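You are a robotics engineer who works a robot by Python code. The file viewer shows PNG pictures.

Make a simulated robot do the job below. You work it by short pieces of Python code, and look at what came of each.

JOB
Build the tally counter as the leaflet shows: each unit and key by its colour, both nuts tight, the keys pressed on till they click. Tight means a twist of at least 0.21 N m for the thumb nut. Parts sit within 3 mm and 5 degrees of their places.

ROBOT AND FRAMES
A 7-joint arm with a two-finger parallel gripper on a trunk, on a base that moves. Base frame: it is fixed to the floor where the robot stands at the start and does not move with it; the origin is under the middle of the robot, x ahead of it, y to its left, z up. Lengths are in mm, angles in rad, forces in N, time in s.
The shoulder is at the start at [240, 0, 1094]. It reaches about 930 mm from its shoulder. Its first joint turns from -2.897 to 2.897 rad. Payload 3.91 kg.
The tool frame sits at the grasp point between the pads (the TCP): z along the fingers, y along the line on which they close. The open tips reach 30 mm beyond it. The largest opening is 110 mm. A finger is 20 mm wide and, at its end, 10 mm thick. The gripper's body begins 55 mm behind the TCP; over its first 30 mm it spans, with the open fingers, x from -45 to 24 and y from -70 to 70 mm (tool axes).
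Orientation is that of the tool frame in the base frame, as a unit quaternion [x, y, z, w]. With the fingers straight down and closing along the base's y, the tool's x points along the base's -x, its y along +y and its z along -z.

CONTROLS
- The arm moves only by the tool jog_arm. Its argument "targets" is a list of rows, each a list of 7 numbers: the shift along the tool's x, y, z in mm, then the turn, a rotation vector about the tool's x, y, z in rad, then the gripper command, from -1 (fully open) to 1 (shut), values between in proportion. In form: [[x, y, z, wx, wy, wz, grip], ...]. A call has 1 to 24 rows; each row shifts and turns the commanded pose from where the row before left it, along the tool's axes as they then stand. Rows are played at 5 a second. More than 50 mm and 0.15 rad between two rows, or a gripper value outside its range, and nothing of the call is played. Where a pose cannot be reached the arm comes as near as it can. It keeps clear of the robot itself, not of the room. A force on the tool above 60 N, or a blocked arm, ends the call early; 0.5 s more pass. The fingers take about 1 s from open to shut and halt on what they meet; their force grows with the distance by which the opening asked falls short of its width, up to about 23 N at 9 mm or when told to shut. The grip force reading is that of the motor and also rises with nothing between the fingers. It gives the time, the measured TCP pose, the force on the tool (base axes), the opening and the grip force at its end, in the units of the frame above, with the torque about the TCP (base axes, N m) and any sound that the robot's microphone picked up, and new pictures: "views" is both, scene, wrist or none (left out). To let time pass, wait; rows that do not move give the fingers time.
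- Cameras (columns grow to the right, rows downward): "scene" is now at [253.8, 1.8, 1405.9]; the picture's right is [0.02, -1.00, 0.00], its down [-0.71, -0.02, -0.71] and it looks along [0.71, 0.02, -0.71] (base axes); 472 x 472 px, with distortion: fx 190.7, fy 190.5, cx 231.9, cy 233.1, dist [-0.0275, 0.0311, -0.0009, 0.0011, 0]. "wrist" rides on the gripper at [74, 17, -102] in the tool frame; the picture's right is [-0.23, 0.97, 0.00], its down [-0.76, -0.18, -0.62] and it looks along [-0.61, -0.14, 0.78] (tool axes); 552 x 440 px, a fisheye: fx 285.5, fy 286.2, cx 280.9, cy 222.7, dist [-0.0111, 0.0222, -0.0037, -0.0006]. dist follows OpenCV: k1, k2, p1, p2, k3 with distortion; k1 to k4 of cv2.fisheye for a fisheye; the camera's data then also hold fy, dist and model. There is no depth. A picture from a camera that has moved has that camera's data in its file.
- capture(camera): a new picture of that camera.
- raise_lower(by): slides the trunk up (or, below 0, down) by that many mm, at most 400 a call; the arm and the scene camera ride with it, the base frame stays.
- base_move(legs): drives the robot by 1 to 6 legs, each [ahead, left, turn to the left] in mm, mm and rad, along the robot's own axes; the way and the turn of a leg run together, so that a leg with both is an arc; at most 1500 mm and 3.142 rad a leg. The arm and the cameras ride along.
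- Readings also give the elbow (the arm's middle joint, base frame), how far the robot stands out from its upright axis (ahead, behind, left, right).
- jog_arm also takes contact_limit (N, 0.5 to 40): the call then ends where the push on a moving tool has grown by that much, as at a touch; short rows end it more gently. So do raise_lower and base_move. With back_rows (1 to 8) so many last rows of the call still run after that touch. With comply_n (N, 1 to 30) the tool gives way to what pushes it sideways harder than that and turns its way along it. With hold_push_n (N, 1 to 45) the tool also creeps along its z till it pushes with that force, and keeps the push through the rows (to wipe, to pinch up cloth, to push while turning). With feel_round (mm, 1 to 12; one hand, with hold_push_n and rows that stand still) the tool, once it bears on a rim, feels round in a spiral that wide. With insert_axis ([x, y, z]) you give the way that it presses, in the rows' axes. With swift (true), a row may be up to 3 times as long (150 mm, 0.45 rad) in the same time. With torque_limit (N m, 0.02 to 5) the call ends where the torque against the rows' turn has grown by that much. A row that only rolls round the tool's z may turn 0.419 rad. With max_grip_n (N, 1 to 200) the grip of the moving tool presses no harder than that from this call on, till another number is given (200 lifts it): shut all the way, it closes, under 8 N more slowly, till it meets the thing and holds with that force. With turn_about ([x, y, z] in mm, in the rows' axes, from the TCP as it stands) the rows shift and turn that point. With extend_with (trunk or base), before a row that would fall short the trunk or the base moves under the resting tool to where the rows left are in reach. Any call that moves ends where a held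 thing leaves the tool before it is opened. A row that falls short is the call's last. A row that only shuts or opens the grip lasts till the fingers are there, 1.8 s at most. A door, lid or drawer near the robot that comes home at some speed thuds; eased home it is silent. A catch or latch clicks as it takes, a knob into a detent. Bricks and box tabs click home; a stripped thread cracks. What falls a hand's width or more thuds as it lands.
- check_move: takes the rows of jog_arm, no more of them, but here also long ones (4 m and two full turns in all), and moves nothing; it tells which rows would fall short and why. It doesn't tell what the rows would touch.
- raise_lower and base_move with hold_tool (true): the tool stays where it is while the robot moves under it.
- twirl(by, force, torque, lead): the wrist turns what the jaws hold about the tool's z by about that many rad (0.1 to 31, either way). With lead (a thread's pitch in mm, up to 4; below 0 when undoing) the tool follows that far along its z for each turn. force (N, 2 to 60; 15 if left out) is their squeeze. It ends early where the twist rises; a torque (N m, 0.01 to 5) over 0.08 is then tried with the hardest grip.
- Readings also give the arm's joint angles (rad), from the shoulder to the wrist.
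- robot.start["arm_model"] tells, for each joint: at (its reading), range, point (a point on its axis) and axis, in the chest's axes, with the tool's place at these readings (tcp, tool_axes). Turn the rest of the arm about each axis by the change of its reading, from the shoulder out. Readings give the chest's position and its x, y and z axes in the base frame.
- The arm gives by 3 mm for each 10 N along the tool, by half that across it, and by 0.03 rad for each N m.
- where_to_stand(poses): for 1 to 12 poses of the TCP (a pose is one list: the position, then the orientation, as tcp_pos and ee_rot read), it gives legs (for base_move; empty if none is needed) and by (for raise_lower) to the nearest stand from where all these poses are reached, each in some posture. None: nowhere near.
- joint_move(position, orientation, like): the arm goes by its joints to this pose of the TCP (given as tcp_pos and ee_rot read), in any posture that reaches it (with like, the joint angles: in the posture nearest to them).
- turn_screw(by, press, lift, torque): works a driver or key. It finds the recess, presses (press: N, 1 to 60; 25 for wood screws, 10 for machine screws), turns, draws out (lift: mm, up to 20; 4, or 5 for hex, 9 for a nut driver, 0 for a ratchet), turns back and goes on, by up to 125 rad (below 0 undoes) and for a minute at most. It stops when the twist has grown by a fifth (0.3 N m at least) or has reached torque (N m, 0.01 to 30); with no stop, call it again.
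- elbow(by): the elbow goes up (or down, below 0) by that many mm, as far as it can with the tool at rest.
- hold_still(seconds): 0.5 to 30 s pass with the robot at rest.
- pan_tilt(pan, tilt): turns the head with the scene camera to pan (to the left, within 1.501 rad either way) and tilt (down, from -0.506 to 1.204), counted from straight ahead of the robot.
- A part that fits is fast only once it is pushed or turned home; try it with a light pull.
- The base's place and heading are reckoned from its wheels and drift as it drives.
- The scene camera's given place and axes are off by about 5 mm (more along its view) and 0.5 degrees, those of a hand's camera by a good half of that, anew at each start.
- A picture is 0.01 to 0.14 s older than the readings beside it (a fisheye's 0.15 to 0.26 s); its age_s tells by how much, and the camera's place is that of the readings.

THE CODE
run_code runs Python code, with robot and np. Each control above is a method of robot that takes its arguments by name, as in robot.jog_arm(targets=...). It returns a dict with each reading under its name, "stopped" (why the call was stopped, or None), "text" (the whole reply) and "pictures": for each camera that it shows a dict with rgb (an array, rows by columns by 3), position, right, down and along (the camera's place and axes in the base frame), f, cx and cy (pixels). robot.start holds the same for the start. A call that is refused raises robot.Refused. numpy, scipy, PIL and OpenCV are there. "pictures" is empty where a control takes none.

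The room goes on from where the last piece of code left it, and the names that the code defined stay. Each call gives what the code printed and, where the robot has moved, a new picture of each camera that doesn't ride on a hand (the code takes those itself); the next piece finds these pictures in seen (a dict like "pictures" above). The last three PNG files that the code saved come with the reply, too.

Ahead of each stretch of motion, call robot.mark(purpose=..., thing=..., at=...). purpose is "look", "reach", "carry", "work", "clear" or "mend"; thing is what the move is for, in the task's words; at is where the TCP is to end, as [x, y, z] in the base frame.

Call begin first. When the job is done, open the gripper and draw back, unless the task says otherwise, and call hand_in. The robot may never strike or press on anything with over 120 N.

Request:
begin()

```text
The code runs in /workdir/runs/start0.
time_s: 0.0
tcp_pos: [589.2, -225.2, 1074.9]
ee_rot: [0.001, 1.0, -0.001, 0.0]
wrist_force: [0.2, 0.2, 1.0]
wrist_torque: [-0.03, 0.01, 0.01]
gripper_width: 110.2
grasp_force: 0.2
joint angles: [1.543, 1.665, -1.127, 1.972, -1.297, 1.936, -2.641]
elbow: [286.8, -358.5, 1144.1]
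trunk travel left (down, up): [-609.0, 73.0]
robot x, y, heading: [1.6, -1.9, 0.001]
stands out: [639.0, 340.0, 340.0, 422.0]
chest position: [141.0, 0.1, 1094.9]
chest axes: [[1.0, 0.0, 0.0], [0.0, 1.0, 0.0], [0.0, 0.0, 1.0]]
head pan, tilt: [0.021, 0.785]
at 0 s; pictures: scene
```

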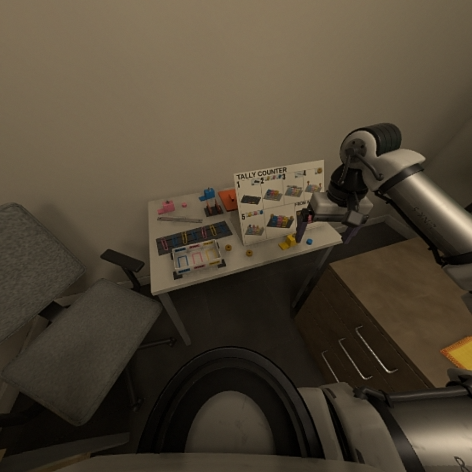

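```python
from PIL import Image
import cv2
print(robot.start.keys())
print(robot.start['text'])
print(robot.start['arm_model'])
r=robot.capture(camera='scene'); p=r['pictures']['scene']
print({k:v for k,v in p.items() if k!='rgb'})
im=Image.fromarray(p['rgb']); im.crop((135,140,365,310)).resize((1380,1020),Image.LANCZOS).save('a.png')
r=robot.capture(camera='wrist'); w=r['pictures']['wrist']
print({k:v for k,v in w.items() if k!='rgb'})
Image.fromarray(w['rgb']).resize((1104,880),Image.LANCZOS).save('b.png')
```

```text
dict_keys(['stopped', 'text', 'time_s', 'tcp_pos', 'ee_rot', 'wrist_force', 'wrist_torque', 'gripper_width', 'grasp_force', 'joint angles', 'elbow', 'trunk travel left (down, up)', 'robot x, y, heading', 'stands out', 'chest position', 'chest axes', 'head pan, tilt', 'pictures', 'arm_model'])
time_s: 0.0
tcp_pos: [589.2, -225.2, 1074.9]
ee_rot: [0.001, 1.0, -0.001, 0.0]
wrist_force: [0.2, 0.2, 1.0]
wrist_torque: [-0.03, 0.01, 0.01]
gripper_width: 110.2
grasp_force: 0.2
joint angles: [1.543, 1.665, -1.127, 1.972, -1.297, 1.936, -2.641]
elbow: [286.8, -358.5, 1144.1]
trunk travel left (down, up): [-609.0, 73.0]
robot x, y, heading: [1.6, -1.9, 0.001]
stands out: [639.0, 340.0, 340.0, 422.0]
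chest position: [141.0, 0.1, 1094.9]
chest axes: [[1.0, 0.0, 0.0], [0.0, 1.0, 0.0], [0.0, 0.0, 1.0]]
head pan, tilt: [0.021, 0.785]
{'at': [1.54357, 1.66522, -1.12713, 1.97152, -1.29608, 1.93557, -2.64156], 'range': [[-2.86234, 2.86234], [-1.15192, 2.16421], [-2.56563, 2.56563], [0.03491, 2.56563], [-2.86234, 2.86234], [-2.00713, 2.00713], [-3.00197, 3.00197]], 'point': [[100.0, 0.0, 100.0], [100.0, 0.0, 0.0], [102.9, -107.5, 10.2], [141.6, -356.0, 49.0], [249.3, -335.8, 99.0], [449.9, -226.1, 186.4], [449.9, -226.1, 116.4]], 'axis': [[0.0, 0.0, -1.0], [-0.9996, -0.0272, 0.0], [0.027, -0.9952, 0.0942], [-0.4315, 0.0734, 0.8991], [0.8197, 0.448, 0.3568], [-0.4796, 0.8775, 0.0], [0.0001, 0.0, -1.0]], 'slides': [False, False, False, False, False, False, False], 'tcp': [450.0, -226.1, -18.6], 'tool_axes': [[-1.0, -0.0001, -0.0001], [-0.0001, 1.0, 0.0], [0.0001, 0.0, -1.0]]}
{'position': array([ 253.8,    1.8, 1405.9]), 'right': array([ 0.0216, -0.9998,  0.    ]), 'down': array([-0.7075, -0.0153, -0.7066]), 'along': array([ 0.7064,  0.0153, -0.7076]), 'f': 190.7, 'cx': 231.9, 'cy': 233.1, 'fy': 190.5, 'dist': array([-0.0275,  0.0311, -0.0009,  0.0011,  0.    ]), 'model': 'radial', 'age_s': 0.035}
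{'position': array([ 516.5, -209.7, 1178.6]), 'right': array([2.258e-01, 9.742e-01, 4.000e-04]), 'down': array([ 0.7626, -0.177 ,  0.6221]), 'along': array([ 0.6062, -0.1402, -0.7829]), 'f': 285.5, 'cx': 280.9, 'cy': 222.7, 'fy': 286.2, 'dist': array([-0.0111,  0.0222, -0.0037, -0.0006]), 'model': 'fisheye', 'age_s': 0.189}
at 0 s; pictures: a.png, b.png
```

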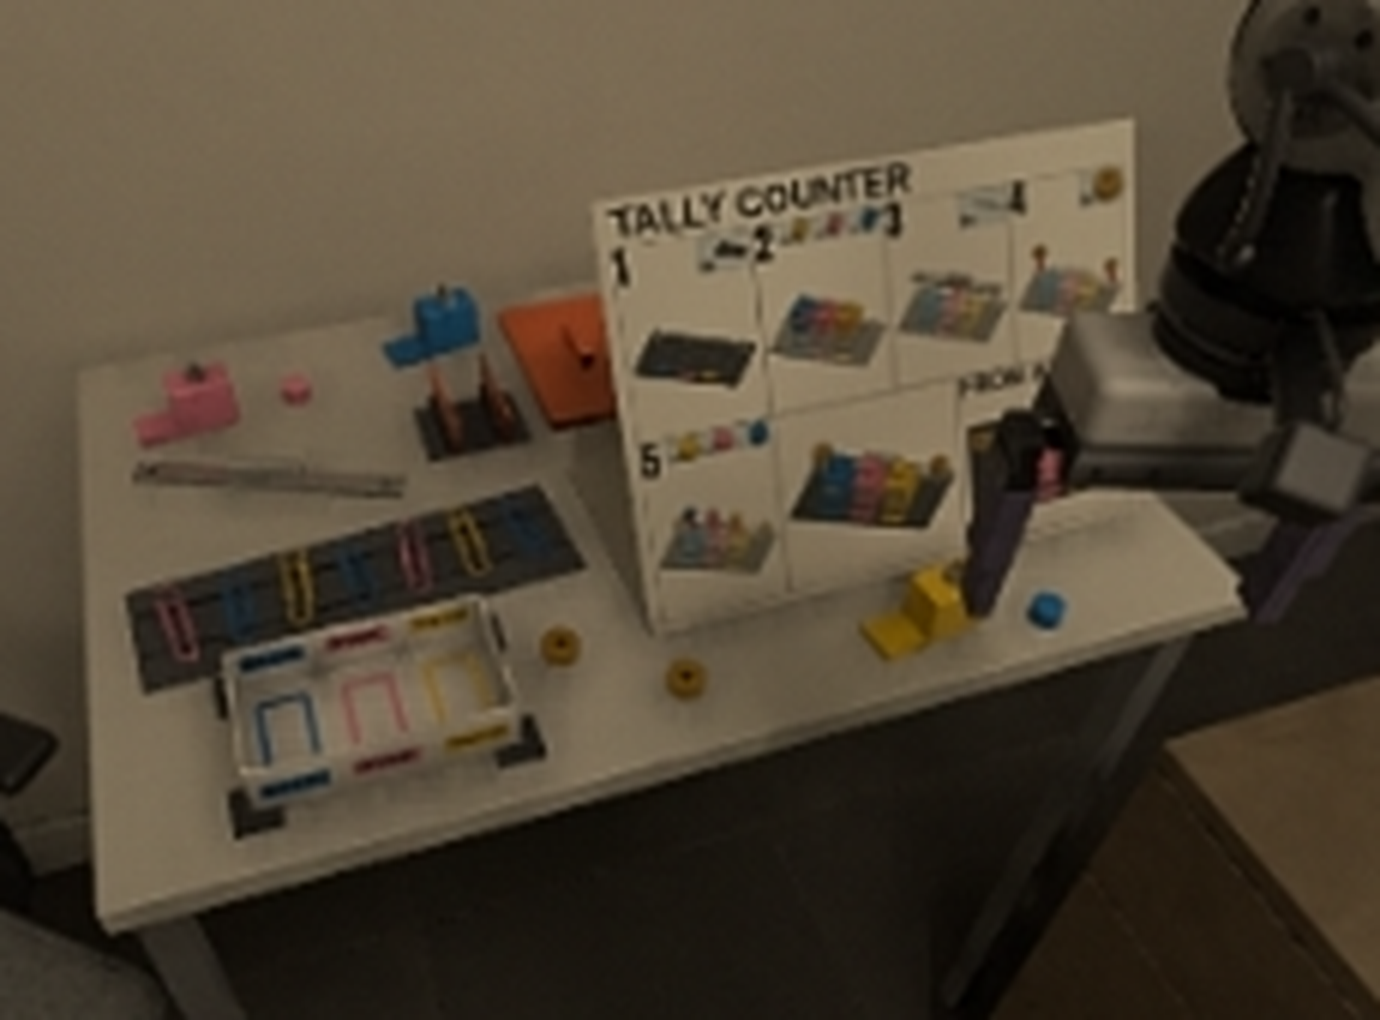

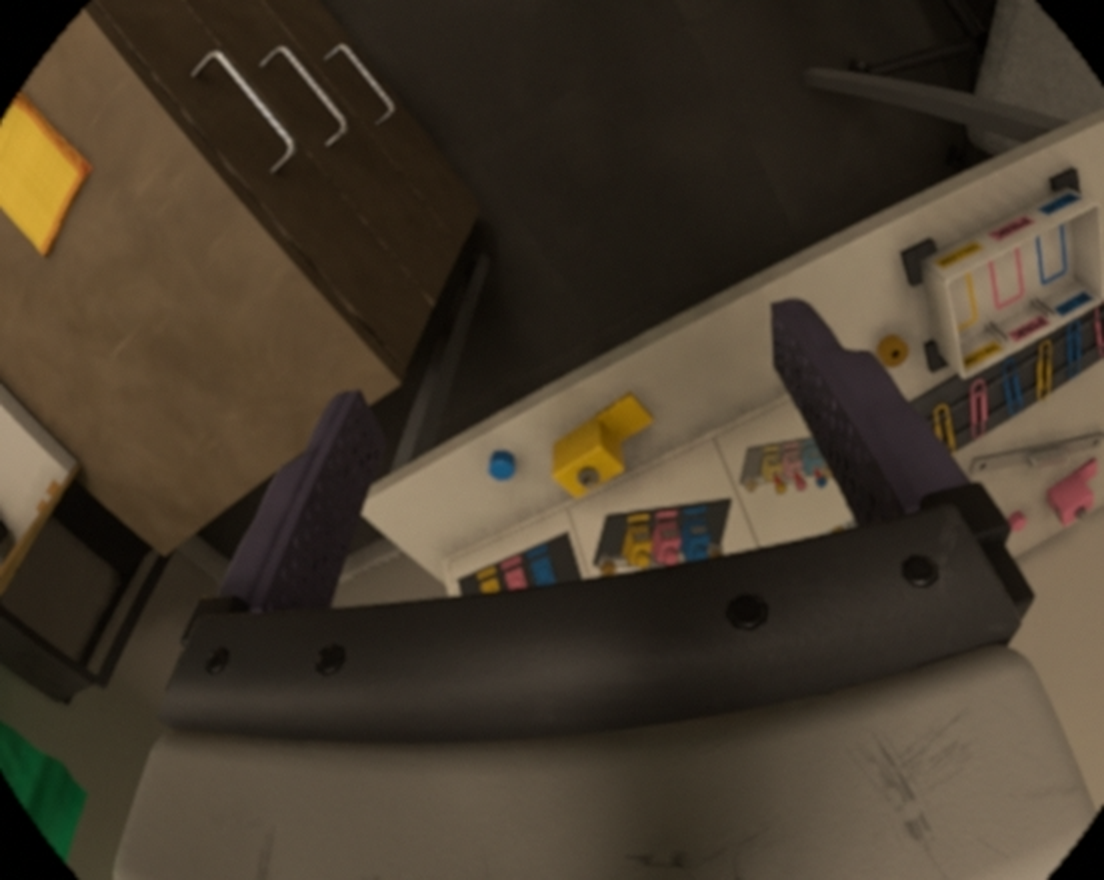

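```python
from scipy.spatial.transform import Rotation as Rot
from PIL import ImageDraw
np.set_printoptions(precision=3,suppress=True,linewidth=150)
def Kof(p): return np.array([[p['f'],0,p['cx']],[0,p['fy'],p['cy']],[0,0,1.]])
def Rof(p): return np.stack([p['right'],p['down'],p['along']],1)
def ray(p,uv):
    pts=np.array(uv,float).reshape(-1,1,2)
    if p['model']=='fisheye': n=cv2.fisheye.undistortPoints(pts,Kof(p),np.array(p['dist'],float))
    else: n=cv2.undistortPoints(pts,Kof(p),np.array(p['dist'],float))
    n=n.reshape(-1,2); d=np.c_[n,np.ones(len(n))]@Rof(p).T
    d/=np.linalg.norm(d,axis=1)[:,None]
    return d[0] if np.ndim(uv)==1 else d
def proj(p,X):
    X=np.array(X,float); c=(X.reshape(-1,3)-p['position'])@Rof(p)
    k=p['dist']
    if p['model']=='fisheye':
        r=np.hypot(c[:,0],c[:,1]); th=np.arctan2(r,c[:,2])
        td=th*(1+k[0]*th**2+k[1]*th**4+k[2]*th**6+k[3]*th**8)
        s=td/np.maximum(r,1e-9); x=c[:,0]*s; y=c[:,1]*s
    else:
        a=c[:,0]/c[:,2]; b=c[:,1]/c[:,2]; r2=a*a+b*b; g=1+k[0]*r2+k[1]*r2**2+k[4]*r2**3
        x=a*g+2*k[2]*a*b+k[3]*(r2+2*a*a); y=b*g+k[2]*(r2+2*b*b)+2*k[3]*a*b
    uv=np.c_[p['f']*x+p['cx'],p['fy']*y+p['cy']]
    return uv.reshape(X.shape[:-1]+(2,))
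def onz(p,uv,z):
    d=ray(p,uv); 
    if d.ndim==1: return p['position']+d*(z-p['position'][2])/d[2]
    return p['position']+d*((z-p['position'][2])/d[:,2])[:,None]
def tri(obs):
    A=np.zeros((3,3));b=np.zeros(3)
    for p,uv in obs:
        d=ray(p,uv);M=np.eye(3)-np.outer(d,d);A+=M;b+=M@p['position']
    X=np.linalg.solve(A,b)
    return X,[np.round(proj(p,X)-uv,1) for p,uv in obs]
def cap(cam,n=6):
    acc=None
    for i in range(n):
        p=robot.capture(camera=cam)['pictures'][cam]
        acc=p['rgb'].astype(float) if acc is None else acc+p['rgb']
    p=dict(p); p['rgb']=(acc/n).astype(np.float32); return p
def enh(a,g=0.75,gain=1.0): return (255*np.clip(np.clip(np.asarray(a,float),0,255)*gain/255,0,1)**g).astype(np.uint8)
def crop(p,box,s,fn,g=0.75,gain=1.15,ticks=10,rot=False,pts=None):
    x0,y0,x1,y1=box
    a=np.asarray(p['rgb'],np.float32)[y0:y1,x0:x1]
    a=cv2.resize(a,None,fx=s,fy=s,interpolation=cv2.INTER_CUBIC)
    im=Image.fromarray(enh(a,g,gain)); d=ImageDraw.Draw(im)
    if pts is not None:
        for u,v in np.array(pts).reshape(-1,2):
            X=(u-x0+.5)*s;Y=(v-y0+.5)*s; d.ellipse([X-2,Y-2,X+2,Y+2],fill=(0,255,0))
    if rot: im=im.rotate(180)
    elif ticks:
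        for x in range(-(-x0//ticks)*ticks,x1,ticks):
            X=(x-x0+.5)*s; d.line([X,0,X,8],fill=(0,255,0)); d.text((X+2,8),str(x),fill=(0,255,0))
        for y in range(-(-y0//ticks)*ticks,y1,ticks):
            Y=(y-y0+.5)*s; d.line([0,Y,8,Y],fill=(0,255,0)); d.text((10,Y-5),str(y),fill=(0,255,0))
    im.save(fn)
def c2p(box,s,xy): return np.array(xy,float)/s-0.5+np.array(box[:2])
S0=cap('scene',12); W0=cap('wrist',8)
def sp(x,y): return c2p((135,140),6,(x,y))
def wp(x,y): return c2p((0,0),2,(x,y))
for n,a,b in [('bluekey',(1047,608),(502,467)),('nutL',(560,643),(893,353)),('tablecornerFR',(1243,583),(368,492)),('ystem',(955,567),(590,480)),('frameFR',(518,716),(945,280)),('frameBR',(480,595),(965,376)),('pinkkey',(296,388),(1017,522)),('yfoot',(892,656),(630,396))]:
    print(n,*tri([(S0,sp(*a)),(W0,wp(*b))]))
crop(S0,(225,150,335,255),10,'a.png')
crop(W0,(200,180,440,310),6,'b.png',rot=True)
crop(W0,(420,60,552,280),5,'c.png',rot=True)
print(robot.capture(camera='scene')['text'])
```

```text
bluekey [ 876.307 -355.271  733.998] [array([0.4, 0.5]), array([1. , 1.2])]
nutL [792.22   30.436 779.271] [array([0.1, 0.6]), array([0.6, 1.4])]
tablecornerFR [ 720.12  -376.622  927.791] [array([1.7, 0.3]), array([4.1, 0.3])]
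ystem [ 856.732 -262.212  798.644] [array([0.2, 0.5]), array([0.6, 1.3])]
frameFR [706.539  54.901 810.185] [array([-0. , -0.1]), array([-0.2, -0.3])]
frameBR [799.786  86.418 820.757] [array([0.1, 0.6]), array([0.5, 1.4])]
pinkkey [1093.569  283.361  779.019] [array([-0. ,  0.5]), array([0.2, 1.1])]
yfoot [ 800.111 -213.148  762.174] [array([0.3, 0.5]), array([0.8, 1.2])]
taken
at 0 s; pictures: a.png, b.png, c.png
```

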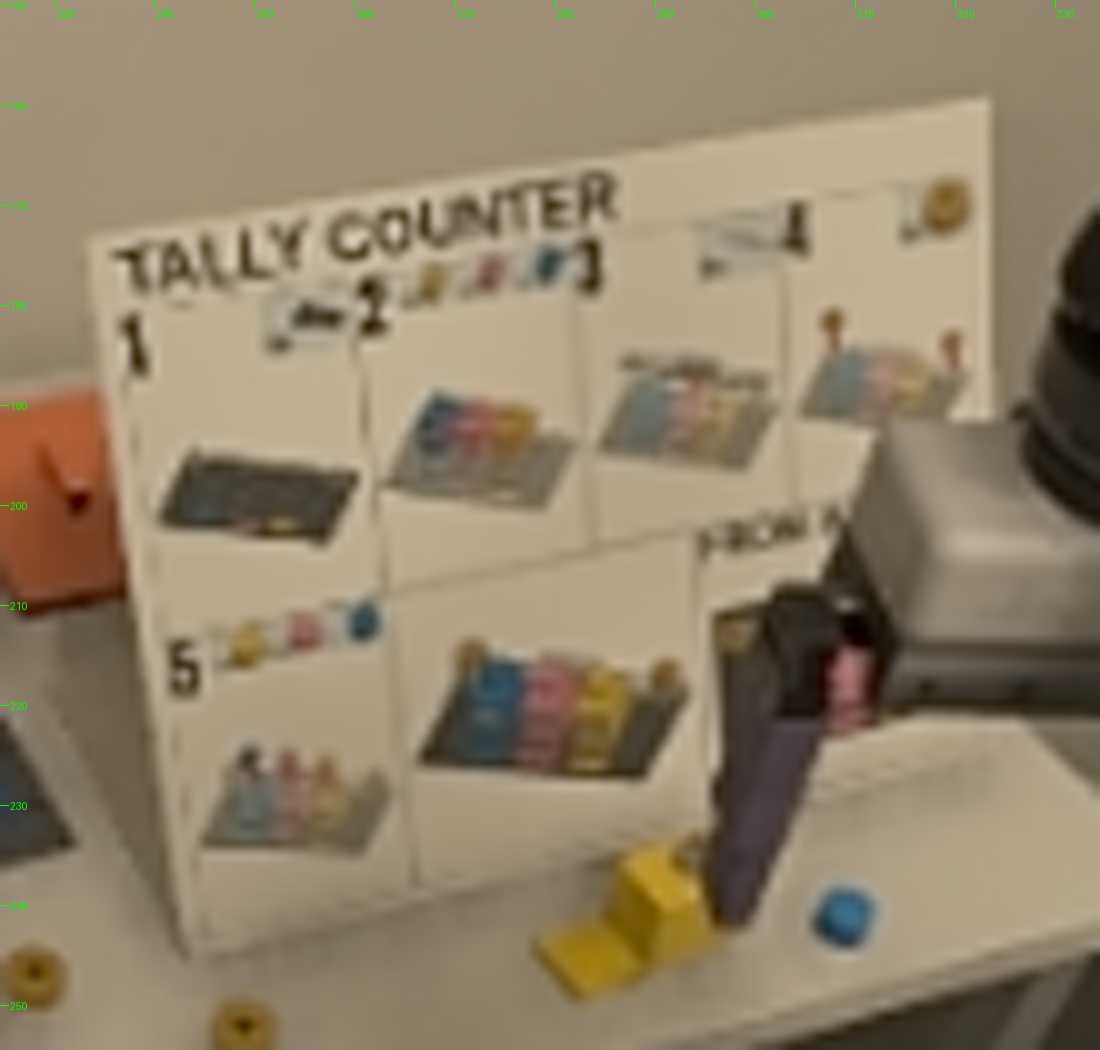

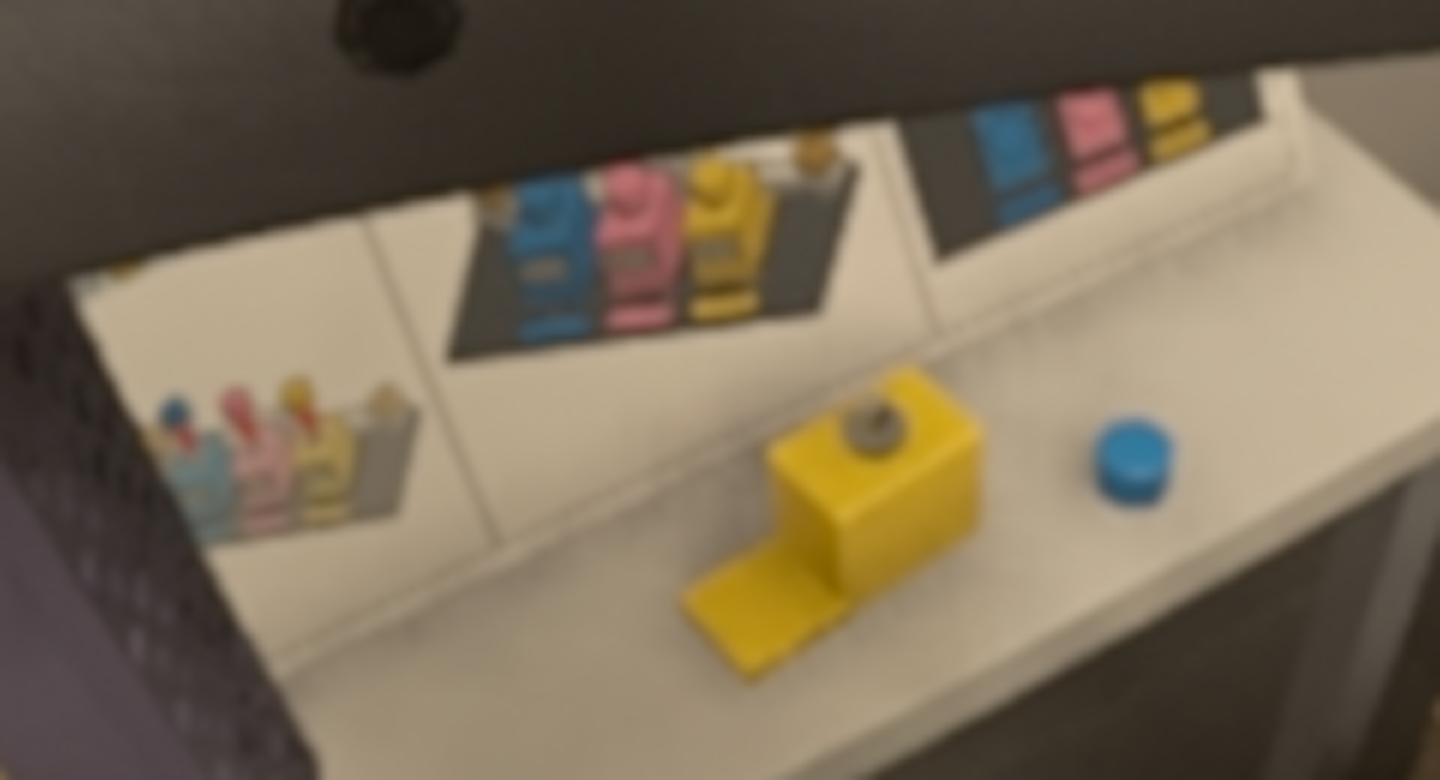

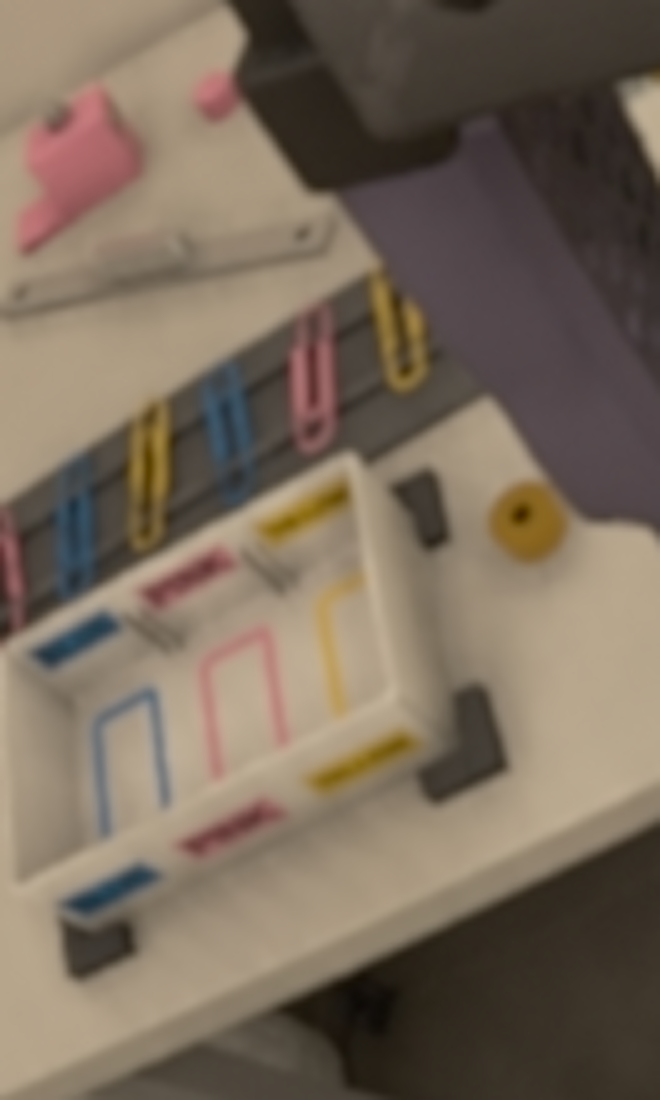

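```python
for n,a in [('FL',(100,920)),('BL',(78,370)),('FR',(1243,583)),('leafL',(655,635)),('pink',(200,420)),('blue',(450,345)),('barL',(135,472)),('barR',(405,487)),('nut1',(560,650)),('nut2',(686,682)),('yellow',(945,625)),('bkey',(1047,612))]:
    print(n,onz(S0,sp(*a),760))
def topview(p,z,xr,yr,s,fn,g=0.7,gain=1.15,step=100):
    xs=np.arange(xr[1],xr[0],-1/s); ys=np.arange(yr[1],yr[0],-1/s)
    Y,X=np.meshgrid(ys,xs); P=np.stack([X,Y,np.full_like(X,z)],-1)
    uv=proj(p,P).astype(np.float32)
    a=cv2.remap(np.asarray(p['rgb'],np.float32),uv[...,0],uv[...,1],cv2.INTER_CUBIC)
    a[((P-p['position'])@p['along'])<0]=0
    im=Image.fromarray(enh(a,g,gain)); d=ImageDraw.Draw(im)
    for x in np.arange(np.ceil(xr[0]/step)*step,xr[1],step):
        r=(xr[1]-x)*s; d.text((2,r),str(int(x)),fill=(0,255,0))
        for y in np.arange(np.ceil(yr[0]/step)*step,yr[1],step):
            c=(yr[1]-y)*s; d.line([c-3,r,c+3,r],fill=(0,255,0)); d.line([c,r-3,c,r+3],fill=(0,255,0)); d.text((c,2),str(int(y)),fill=(0,255,0))
    im.save(fn); return im
topview(S0,760,(500,1400),(-600,700),1,'a.png')
topview(S0,0,(-200,1500),(-1200,1400),0.5,'b.png',g=0.5,step=200)
crop(S0,(0,0,472,472),3,'c.png',g=0.55,ticks=50)
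```

```text
FL [582.452 304.981 760.   ]
BL [1148.994  509.793  760.   ]
FR [ 885.6   -502.214  760.   ]
leafL [821.896 -38.839 760.   ]
pink [1073.889  371.134  760.   ]
blue [1197.549  154.768  760.   ]
barL [1000.146  408.998  760.   ]
barR [985.395 170.973 760.   ]
nut1 [805.582  31.839 760.   ]
nut2 [777.192 -60.235 760.   ]
yellow [ 836.488 -258.598  760.   ]
bkey [ 851.457 -339.605  760.   ]
at 0 s; pictures: a.png, b.png, c.png
```

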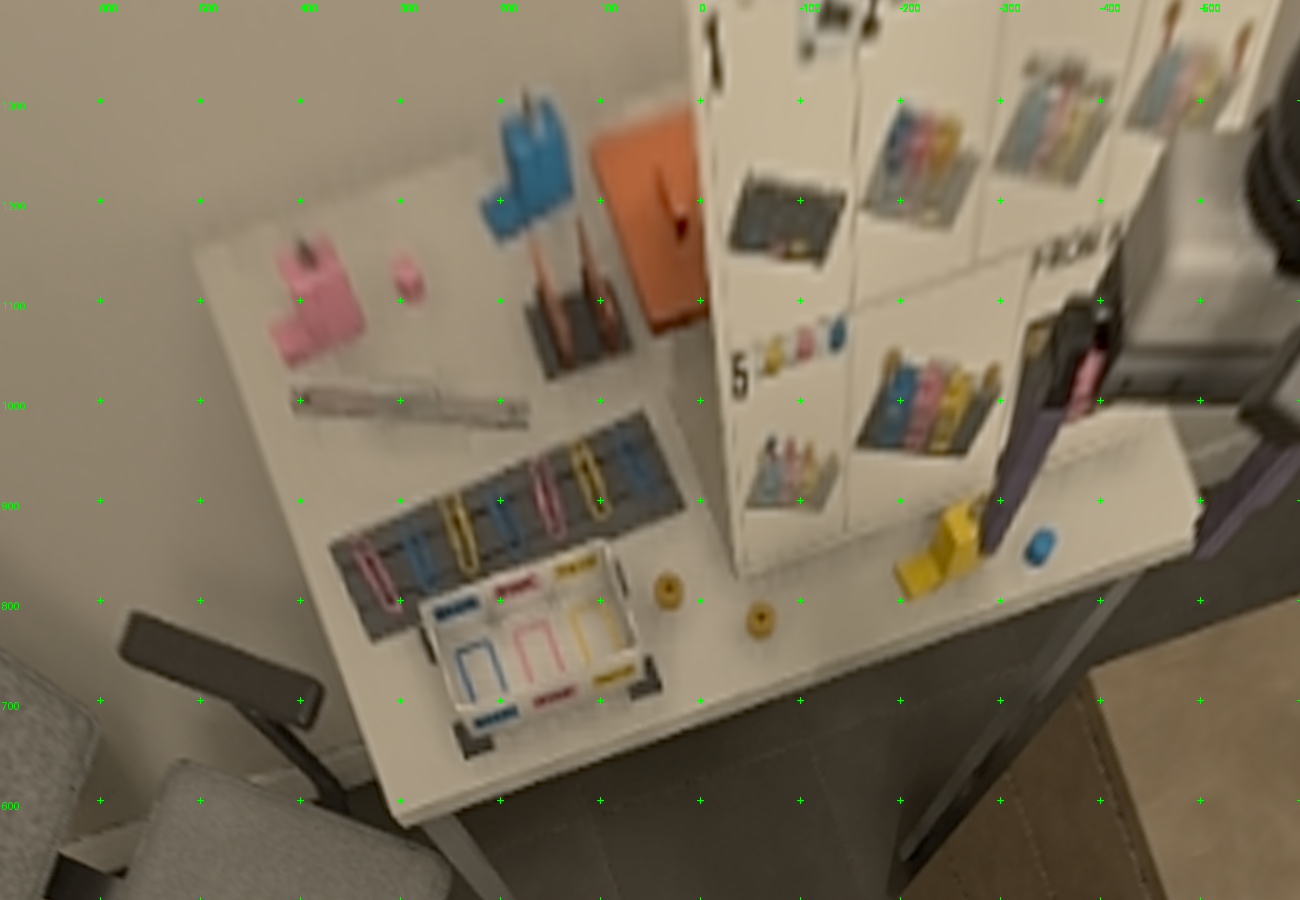

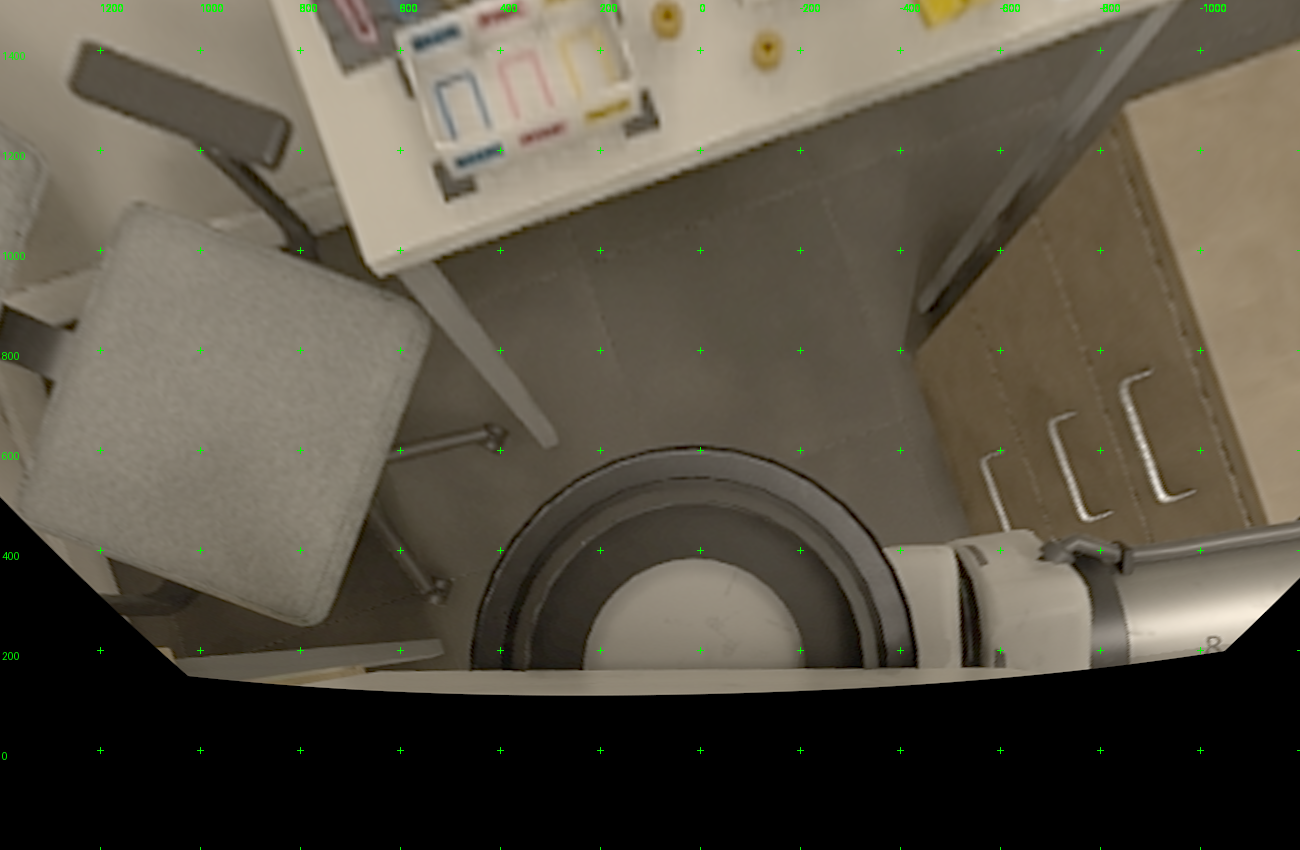

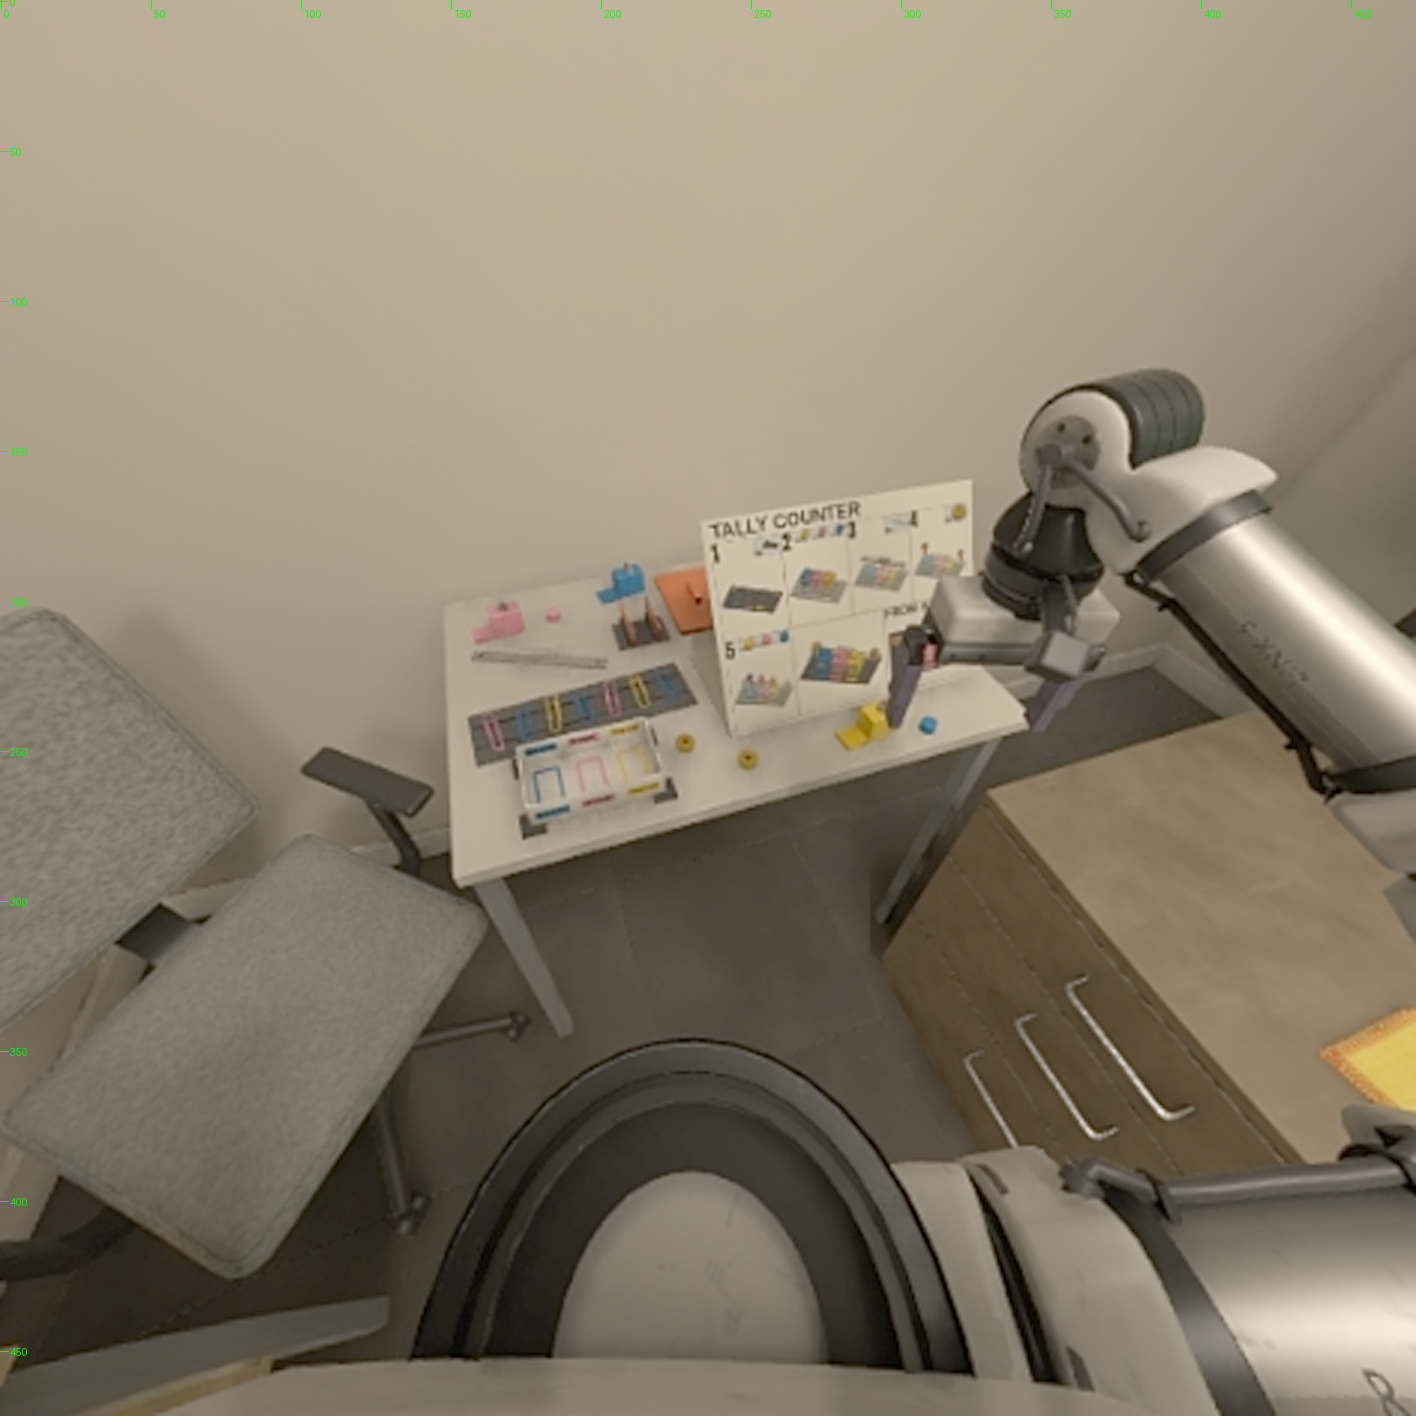

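```python
TH=np.radians(20.2)
e1=np.array([np.cos(TH),np.sin(TH),0]); e2=np.array([-np.sin(TH),np.cos(TH),0]); ez=np.array([0,0,1.])
def T(X): X=np.array(X,float); return np.stack([X@e1,X@e2,X[...,2]],-1)
def B(u,v,z): return u*e1+v*e2+z*ez
BLc=onz(S0,(243.5,245.3),760); BRc=onz(W0,wp(443,560),760); print(T(BLc),T(BRc))
for uv,v in [((233.0,172.8),T(BLc)[1]),((323.5,159.2),T(BRc)[1])]:
    d=ray(S0,uv); t=(v-S0['position']@e2)/(d@e2); print(T(S0['position']+t*d))
for n,uv,z in [('legL',(188,345),0),('legR',(293,308),0),('cab1',(294,319),0),('cab2',(323,380),0),('chair1',(176,342),0),('chair2',(143,402),0),('leg3',(129,437),0),('cabtop',(329,264),700),('cabtop',(329,264),600)]:
    print(n,T(onz(S0,uv,z)))
AM=robot.start['arm_model']
def fk(q,chest=None,axes=None):
    R=np.eye(3);t=np.zeros(3);pts=[]
    for i in range(7):
        a=np.array(AM['axis'][i]);a/=np.linalg.norm(a);p=np.array(AM['point'][i])
        pts.append(R@p+t)
        Ri=Rot.from_rotvec(a*(q[i]-AM['at'][i])).as_matrix()
        t=t+R@(p-Ri@p);R=R@Ri
    tcp=R@np.array(AM['tcp'])+t; Rt=R@np.array(AM['tool_axes']).T
    pts=np.array(pts)
    if chest is not None:
        A=np.array(axes).T; return A@tcp+chest,A@Rt,pts@A.T+chest
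    return tcp,Rt,pts
s=robot.start
print(fk(s['joint angles'],np.array(s['chest position']),s['chest axes']))
crop(S0,(150,180,245,235),14,'a.png')
```

```text
[ 758.362 -319.613  760.   ] [ 754.301 -764.031  760.   ]
[ 905.735 -319.613 1038.814]
[ 914.492 -764.031 1027.351]
legL [672.492  71.911   0.   ]
legR [ 664.787 -716.865    0.   ]
cab1 [ 591.893 -680.211    0.   ]
cab2 [ 233.734 -650.46     0.   ]
chair1 [716.145 144.603   0.   ]
chair2 [477.605 352.189   0.   ]
leg3 [371.413 412.778   0.   ]
cabtop [ 575.845 -665.371  700.   ]
cabtop [ 623.59  -747.454  600.   ]
(array([ 591.083, -225.87 , 1076.255]), array([[-1.   , -0.   ,  0.   ],
       [-0.   ,  1.   , -0.001],
       [-0.   , -0.001, -1.   ]]), array([[ 241.   ,    0.1  , 1194.9  ],
       [ 241.   ,    0.1  , 1094.9  ],
       [ 243.961, -107.401, 1105.076],
       [ 282.801, -355.887, 1143.826],
       [ 390.476, -335.578, 1193.835],
       [ 590.957, -225.676, 1281.255],
       [ 590.966, -225.742, 1211.255]]))
at 0 s; pictures: a.png
```

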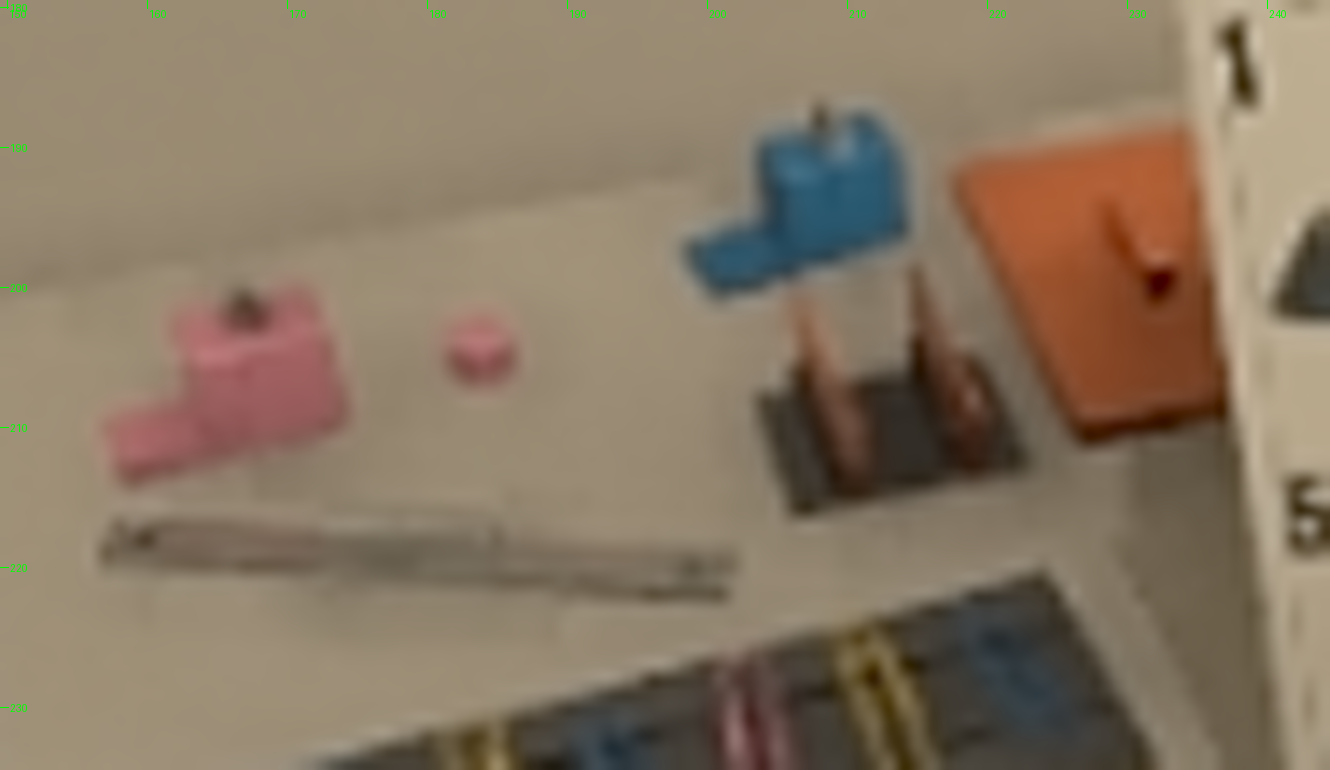

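```python
st=dict(robot.start); GR=-1.0
def upd(r,show=True):
    global st
    st={**st,**r}
    if show: print('t',r.get('time_s'),'uvz',T(r['tcp_pos']),'F',r.get('wrist_force'),'M',r.get('wrist_torque'),'w',r.get('gripper_width'),'gf',r.get('grasp_force'),'stop',r['stopped'],'q',r.get('joint angles'),'elb',T(r['elbow']),{k:v for k,v in r.items() if 'sound' in k or 'heard' in k})
    return r
def P(): return np.array(st['tcp_pos'],float)
def Rc(): return Rot.from_quat(st['ee_rot'])
RD=Rot.from_quat([0,1,0,0])
def ori(yaw,tilt=0.0): # yaw in base frame (rad); tilt>0: fingers lean away from the camera side
    return Rot.from_rotvec([0,0,yaw])*Rot.from_rotvec([0,-tilt,0])*RD
def gw(w): return float(np.clip(1-2*w/110,-1,1))
def mkrows(wps,v=42,w=0.135,blend=40,p0=None,R0=None,g0=None,ease=True):
    # wps: list of (pos,Rot or None,grip or None)
    p=P() if p0 is None else p0; R=Rc() if R0 is None else R0; g=GR if g0 is None else g0
    ps=[p];qs=[R.as_quat()];gs=[g]
    for a in wps:
        p1=np.array(a[0],float); R1=a[1] if len(a)>1 and a[1] is not None else R; g1=a[2] if len(a)>2 and a[2] is not None else g
        rv=(R.inv()*R1).as_rotvec(); n=max(2,int(max(np.linalg.norm(p1-p),np.linalg.norm(rv)*v/w)))
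        for k in range(1,n+1):
            ps.append(p+(p1-p)*k/n); q=(R*Rot.from_rotvec(rv*k/n)).as_quat(); qs.append(q if q@qs[-1]>0 else -q); gs.append(g1)
        p,R,g=p1,R1,g1
    A=np.c_[np.array(ps),np.array(qs)]; N=len(A); A2=A.copy()
    for i in range(N):
        h=min(int(blend),i,N-1-i); A2[i]=A[i-h:i+h+1].mean(0)
    Rs=Rot.from_quat(A2[:,3:]); ds=np.maximum(np.linalg.norm(np.diff(A2[:,:3],axis=0),axis=1)/v,(Rs[:-1].inv()*Rs[1:]).magnitude()/w)+1e-9
    s=np.r_[0,np.cumsum(ds)]; L=s[-1]; n=1
    while True:
        pr=np.array([min(1,(i+1)*0.45,(n-i)*0.36) if ease else 1 for i in range(n)])
        if pr.sum()>=L: break
        n+=1
    ss=np.cumsum(pr)/pr.sum()*L; rows=[]; p=A[0,:3]; R=Rot.from_quat(A[0,3:])
    for x in ss:
        a=np.array([np.interp(x,s,A2[:,j]) for j in range(7)]); R1=Rot.from_quat(a[3:]); i=min(N-1,np.searchsorted(s,x))
        rows.append([float(z) for z in np.r_[R.inv().apply(a[:3]-p),(R.inv()*R1).as_rotvec(),gs[i]]]); p=a[:3];R=R1
    return rows
def jog(rows,show=True,**kw):
    global GR
    r=robot.jog_arm(targets=rows,**kw); GR=rows[-1][6]; return upd(r,show)
def go(wps,v=42,w=0.135,blend=40,ease=True,**kw):
    rows=mkrows(wps,v,w,blend,ease=ease)
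    for i in range(0,len(rows),24):
        r=jog(rows[i:i+24],**kw)
        if r['stopped']: print(r['text']); break
    return r
def chk(wps,**k):
    rows=mkrows(wps,**k); n=len(rows)
    if n>24: k={**k,'v':42*n/21,'w':0.135*n/21}; rows=mkrows(wps,**k)
    print(n,'rows:',robot.check_move(targets=rows)['text'])
def mark(pu,th,at): robot.mark(purpose=pu,thing=th,at=[float(x) for x in at])
mark('look','leaflet',[600,-225,1200])
upd(robot.raise_lower(by=65))
r=go([([600,-225,1200],ori(-0.1,0.3))])
print(r['text'])
W1=cap('wrist',8); S1=cap('scene',10)
crop(W1,(0,0,552,440),2,'a.png',rot=True)
crop(S1,(225,160,335,265),10,'b.png')
```

```text
t 1.4 uvz [ 476.326 -417.238 1140.3  ] F [-0.2, -0.2, -0.9] M [0.02, 0.0, 0.0] w 110.2 gf 0.1 stop None q [1.543, 1.663, -1.127, 1.97, -1.297, 1.937, -2.641] elb [ 142.86  -432.746 1209.8  ] {}
t 2.6 uvz [ 484.618 -416.133 1202.   ] F [-0.4, 0.7, 0.4] M [0.0, 0.01, -0.02] w 110.2 gf 0.0 stop None q [1.674, 1.777, -1.025, 2.032, -1.283, 1.688, -2.581] elb [  99.418 -405.148 1251.6  ] {}
time_s: 2.6
tcp_pos: [598.5, -223.2, 1202.0]
ee_rot: [0.048, 0.987, -0.006, 0.15]
wrist_force: [-0.4, 0.7, 0.4]
wrist_torque: [0.0, 0.01, -0.02]
gripper_width: 110.2
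grasp_force: 0.0
joint angles: [1.674, 1.777, -1.025, 2.032, -1.283, 1.688, -2.581]
elbow: [233.2, -345.9, 1251.6]
joints allow a turn about the tool's z of: [1.571, -0.349]
trunk travel left (down, up): [-674.0, 8.0]
robot x, y, heading: [1.6, -1.9, 0.001]
stands out: [626.0, 340.0, 340.0, 422.0]
chest position: [139.6, -0.3, 1159.7]
chest axes: [[1.0, 0.0, 0.0], [0.0, 1.0, -0.0001], [0.0, 0.0001, 1.0]]
head pan, tilt: [0.021, 0.785]
at 3 s; pictures: scene, a.png, b.png
```

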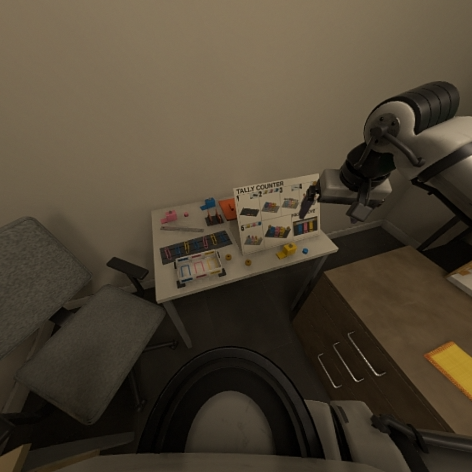

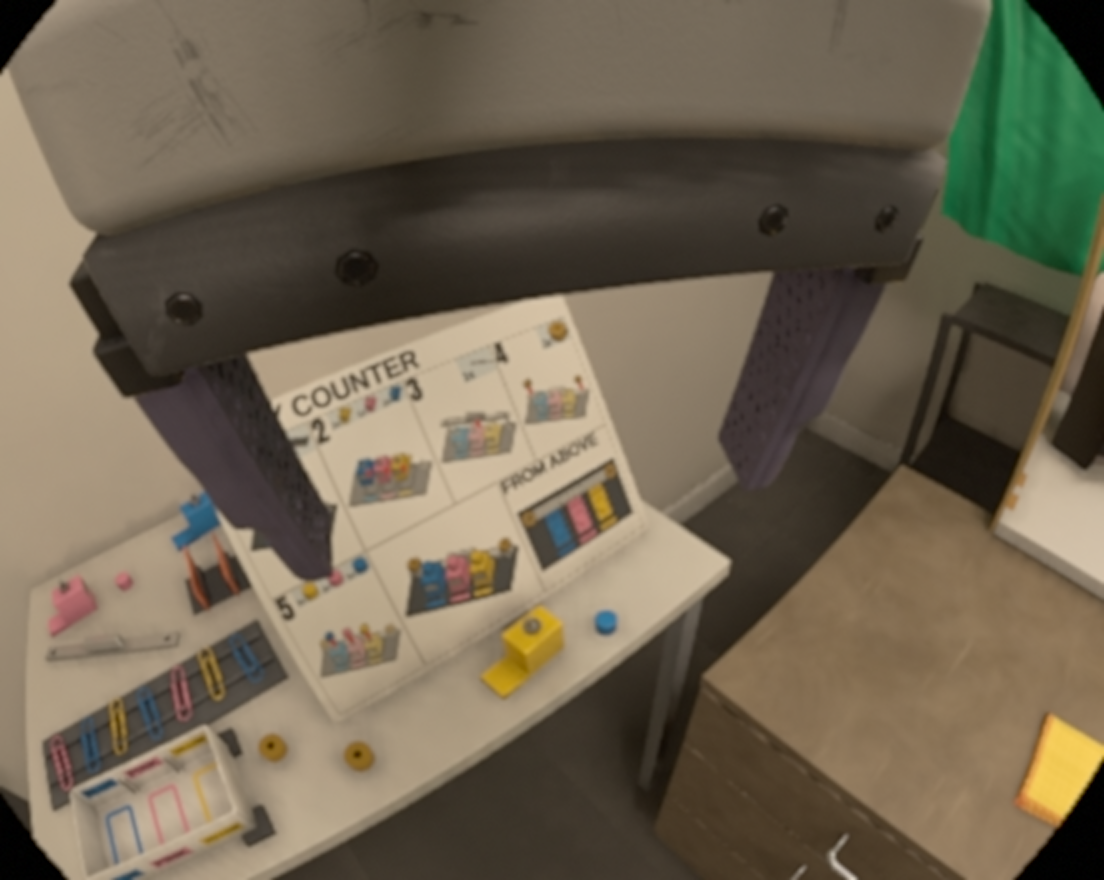

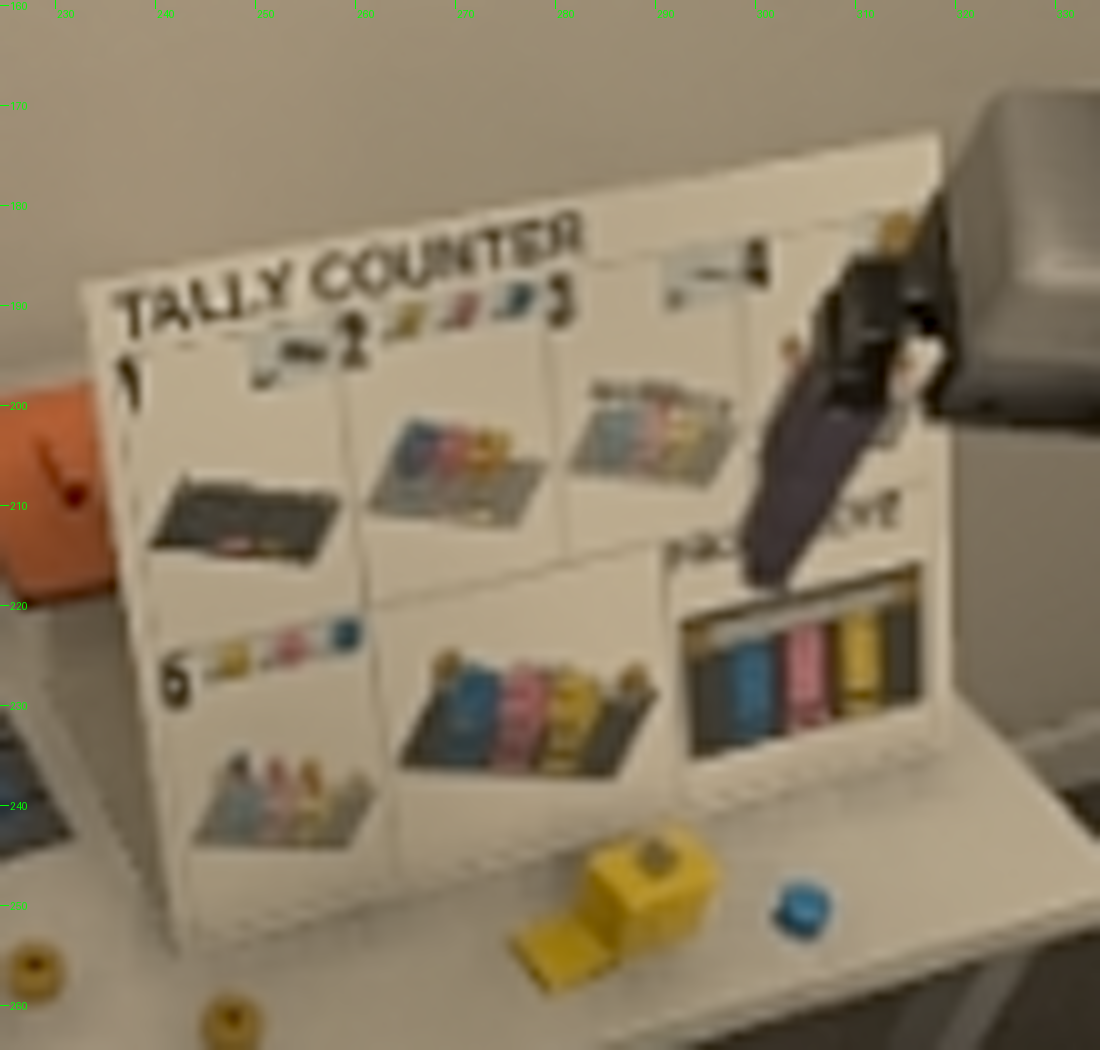

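```python
def wr(x,y,s=2): return np.array([552-x/s-0.5,440-y/s-0.5])
X,e=tri([(S0,(329,264)),(W1,wr(705,680)),(W0,wp(400,380))]);print('cab',T(X),e)
X,e=tri([(S0,(323.5,159.2)),(W1,wr(562,294)),(S1,(318.2,172.3))]);print('leafTR',T(X),e)
X,e=tri([(S0,(243.5,245.3)),(W1,wr(337,720)),(S1,(242.5,255.5))]);print('leafBL',T(X),e)
X,e=tri([(W1,wr(731,563)),(W0,wp(368,492)),(S1,(337,249.5))]);print('tableFR',T(X),e)
def leg_to(u,v,h):
    x,y,h0=st['robot x, y, heading']; d=B(u,v,0)[:2]-[x,y]; dh=h-h0
    a=h0+dh/2; k=1 if abs(dh)<1e-6 else (dh/2)/np.sin(dh/2)
    return [float(k*(d[0]*np.cos(a)+d[1]*np.sin(a))),float(k*(-d[0]*np.sin(a)+d[1]*np.cos(a))),float(dh)]
lg=leg_to(130,-190,TH);print(lg)
mark('reach','tally counter parts on the table',B(130+597,-190-222,1202))
r=upd(robot.base_move(legs=[lg])); print(r['text'])
W2=cap('wrist',8); S2=cap('scene',10)
crop(W2,(0,0,552,440),2,'a.png',rot=True)
crop(S2,(120,150,370,400),5,'b.png',ticks=20)
```

```text
cab [ 572.603 -674.946  694.745] [array([1.8, 0.7]), array([1.9, 0.3]), array([1.5, 0.1])]
leafTR [ 946.931 -795.965 1009.304] [array([-0.1, -0. ]), array([ 1. , -1.3]), array([ 0.9, -0.6])]
leafBL [ 759.547 -319.694  753.919] [array([-0.1,  0.7]), array([0.4, 0.1]), array([ 0.3, -0.6])]
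tableFR [ 688.009 -868.186  653.337] [array([ 3.8, -1.1]), array([-1.3,  2. ]), array([1.5, 1. ])]
[160.80884303649583, -163.02502664963066, 0.35155650890285456]
t 4.3 uvz [ 730.543 -405.709 1200.7  ] F [2.0, -0.1, 0.5] M [-0.01, 0.04, -0.01] w 110.2 gf 0.1 stop None q [1.672, 1.778, -1.025, 2.03, -1.281, 1.689, -2.581] elb [ 363.993 -534.885 1251.5  ] {}
time_s: 4.3
tcp_pos: [825.7, -128.5, 1200.7]
ee_rot: [-0.129, 0.98, 0.021, 0.146]
wrist_force: [2.0, -0.1, 0.5]
wrist_torque: [-0.01, 0.04, -0.01]
gripper_width: 110.2
grasp_force: 0.1
joint angles: [1.672, 1.778, -1.025, 2.03, -1.281, 1.689, -2.581]
elbow: [526.3, -376.3, 1251.5]
trunk travel left (down, up): [-674.0, 8.0]
robot x, y, heading: [182.9, -133.1, 0.361]
stands out: [627.0, 340.0, 340.0, 422.0]
chest position: [318.5, -81.6, 1159.4]
chest axes: [[0.9352, 0.3542, -0.0014], [-0.3542, 0.9352, 0.0007], [0.0016, -0.0002, 1.0]]
head pan, tilt: [0.021, 0.787]
at 4 s; pictures: scene, a.png, b.png
```

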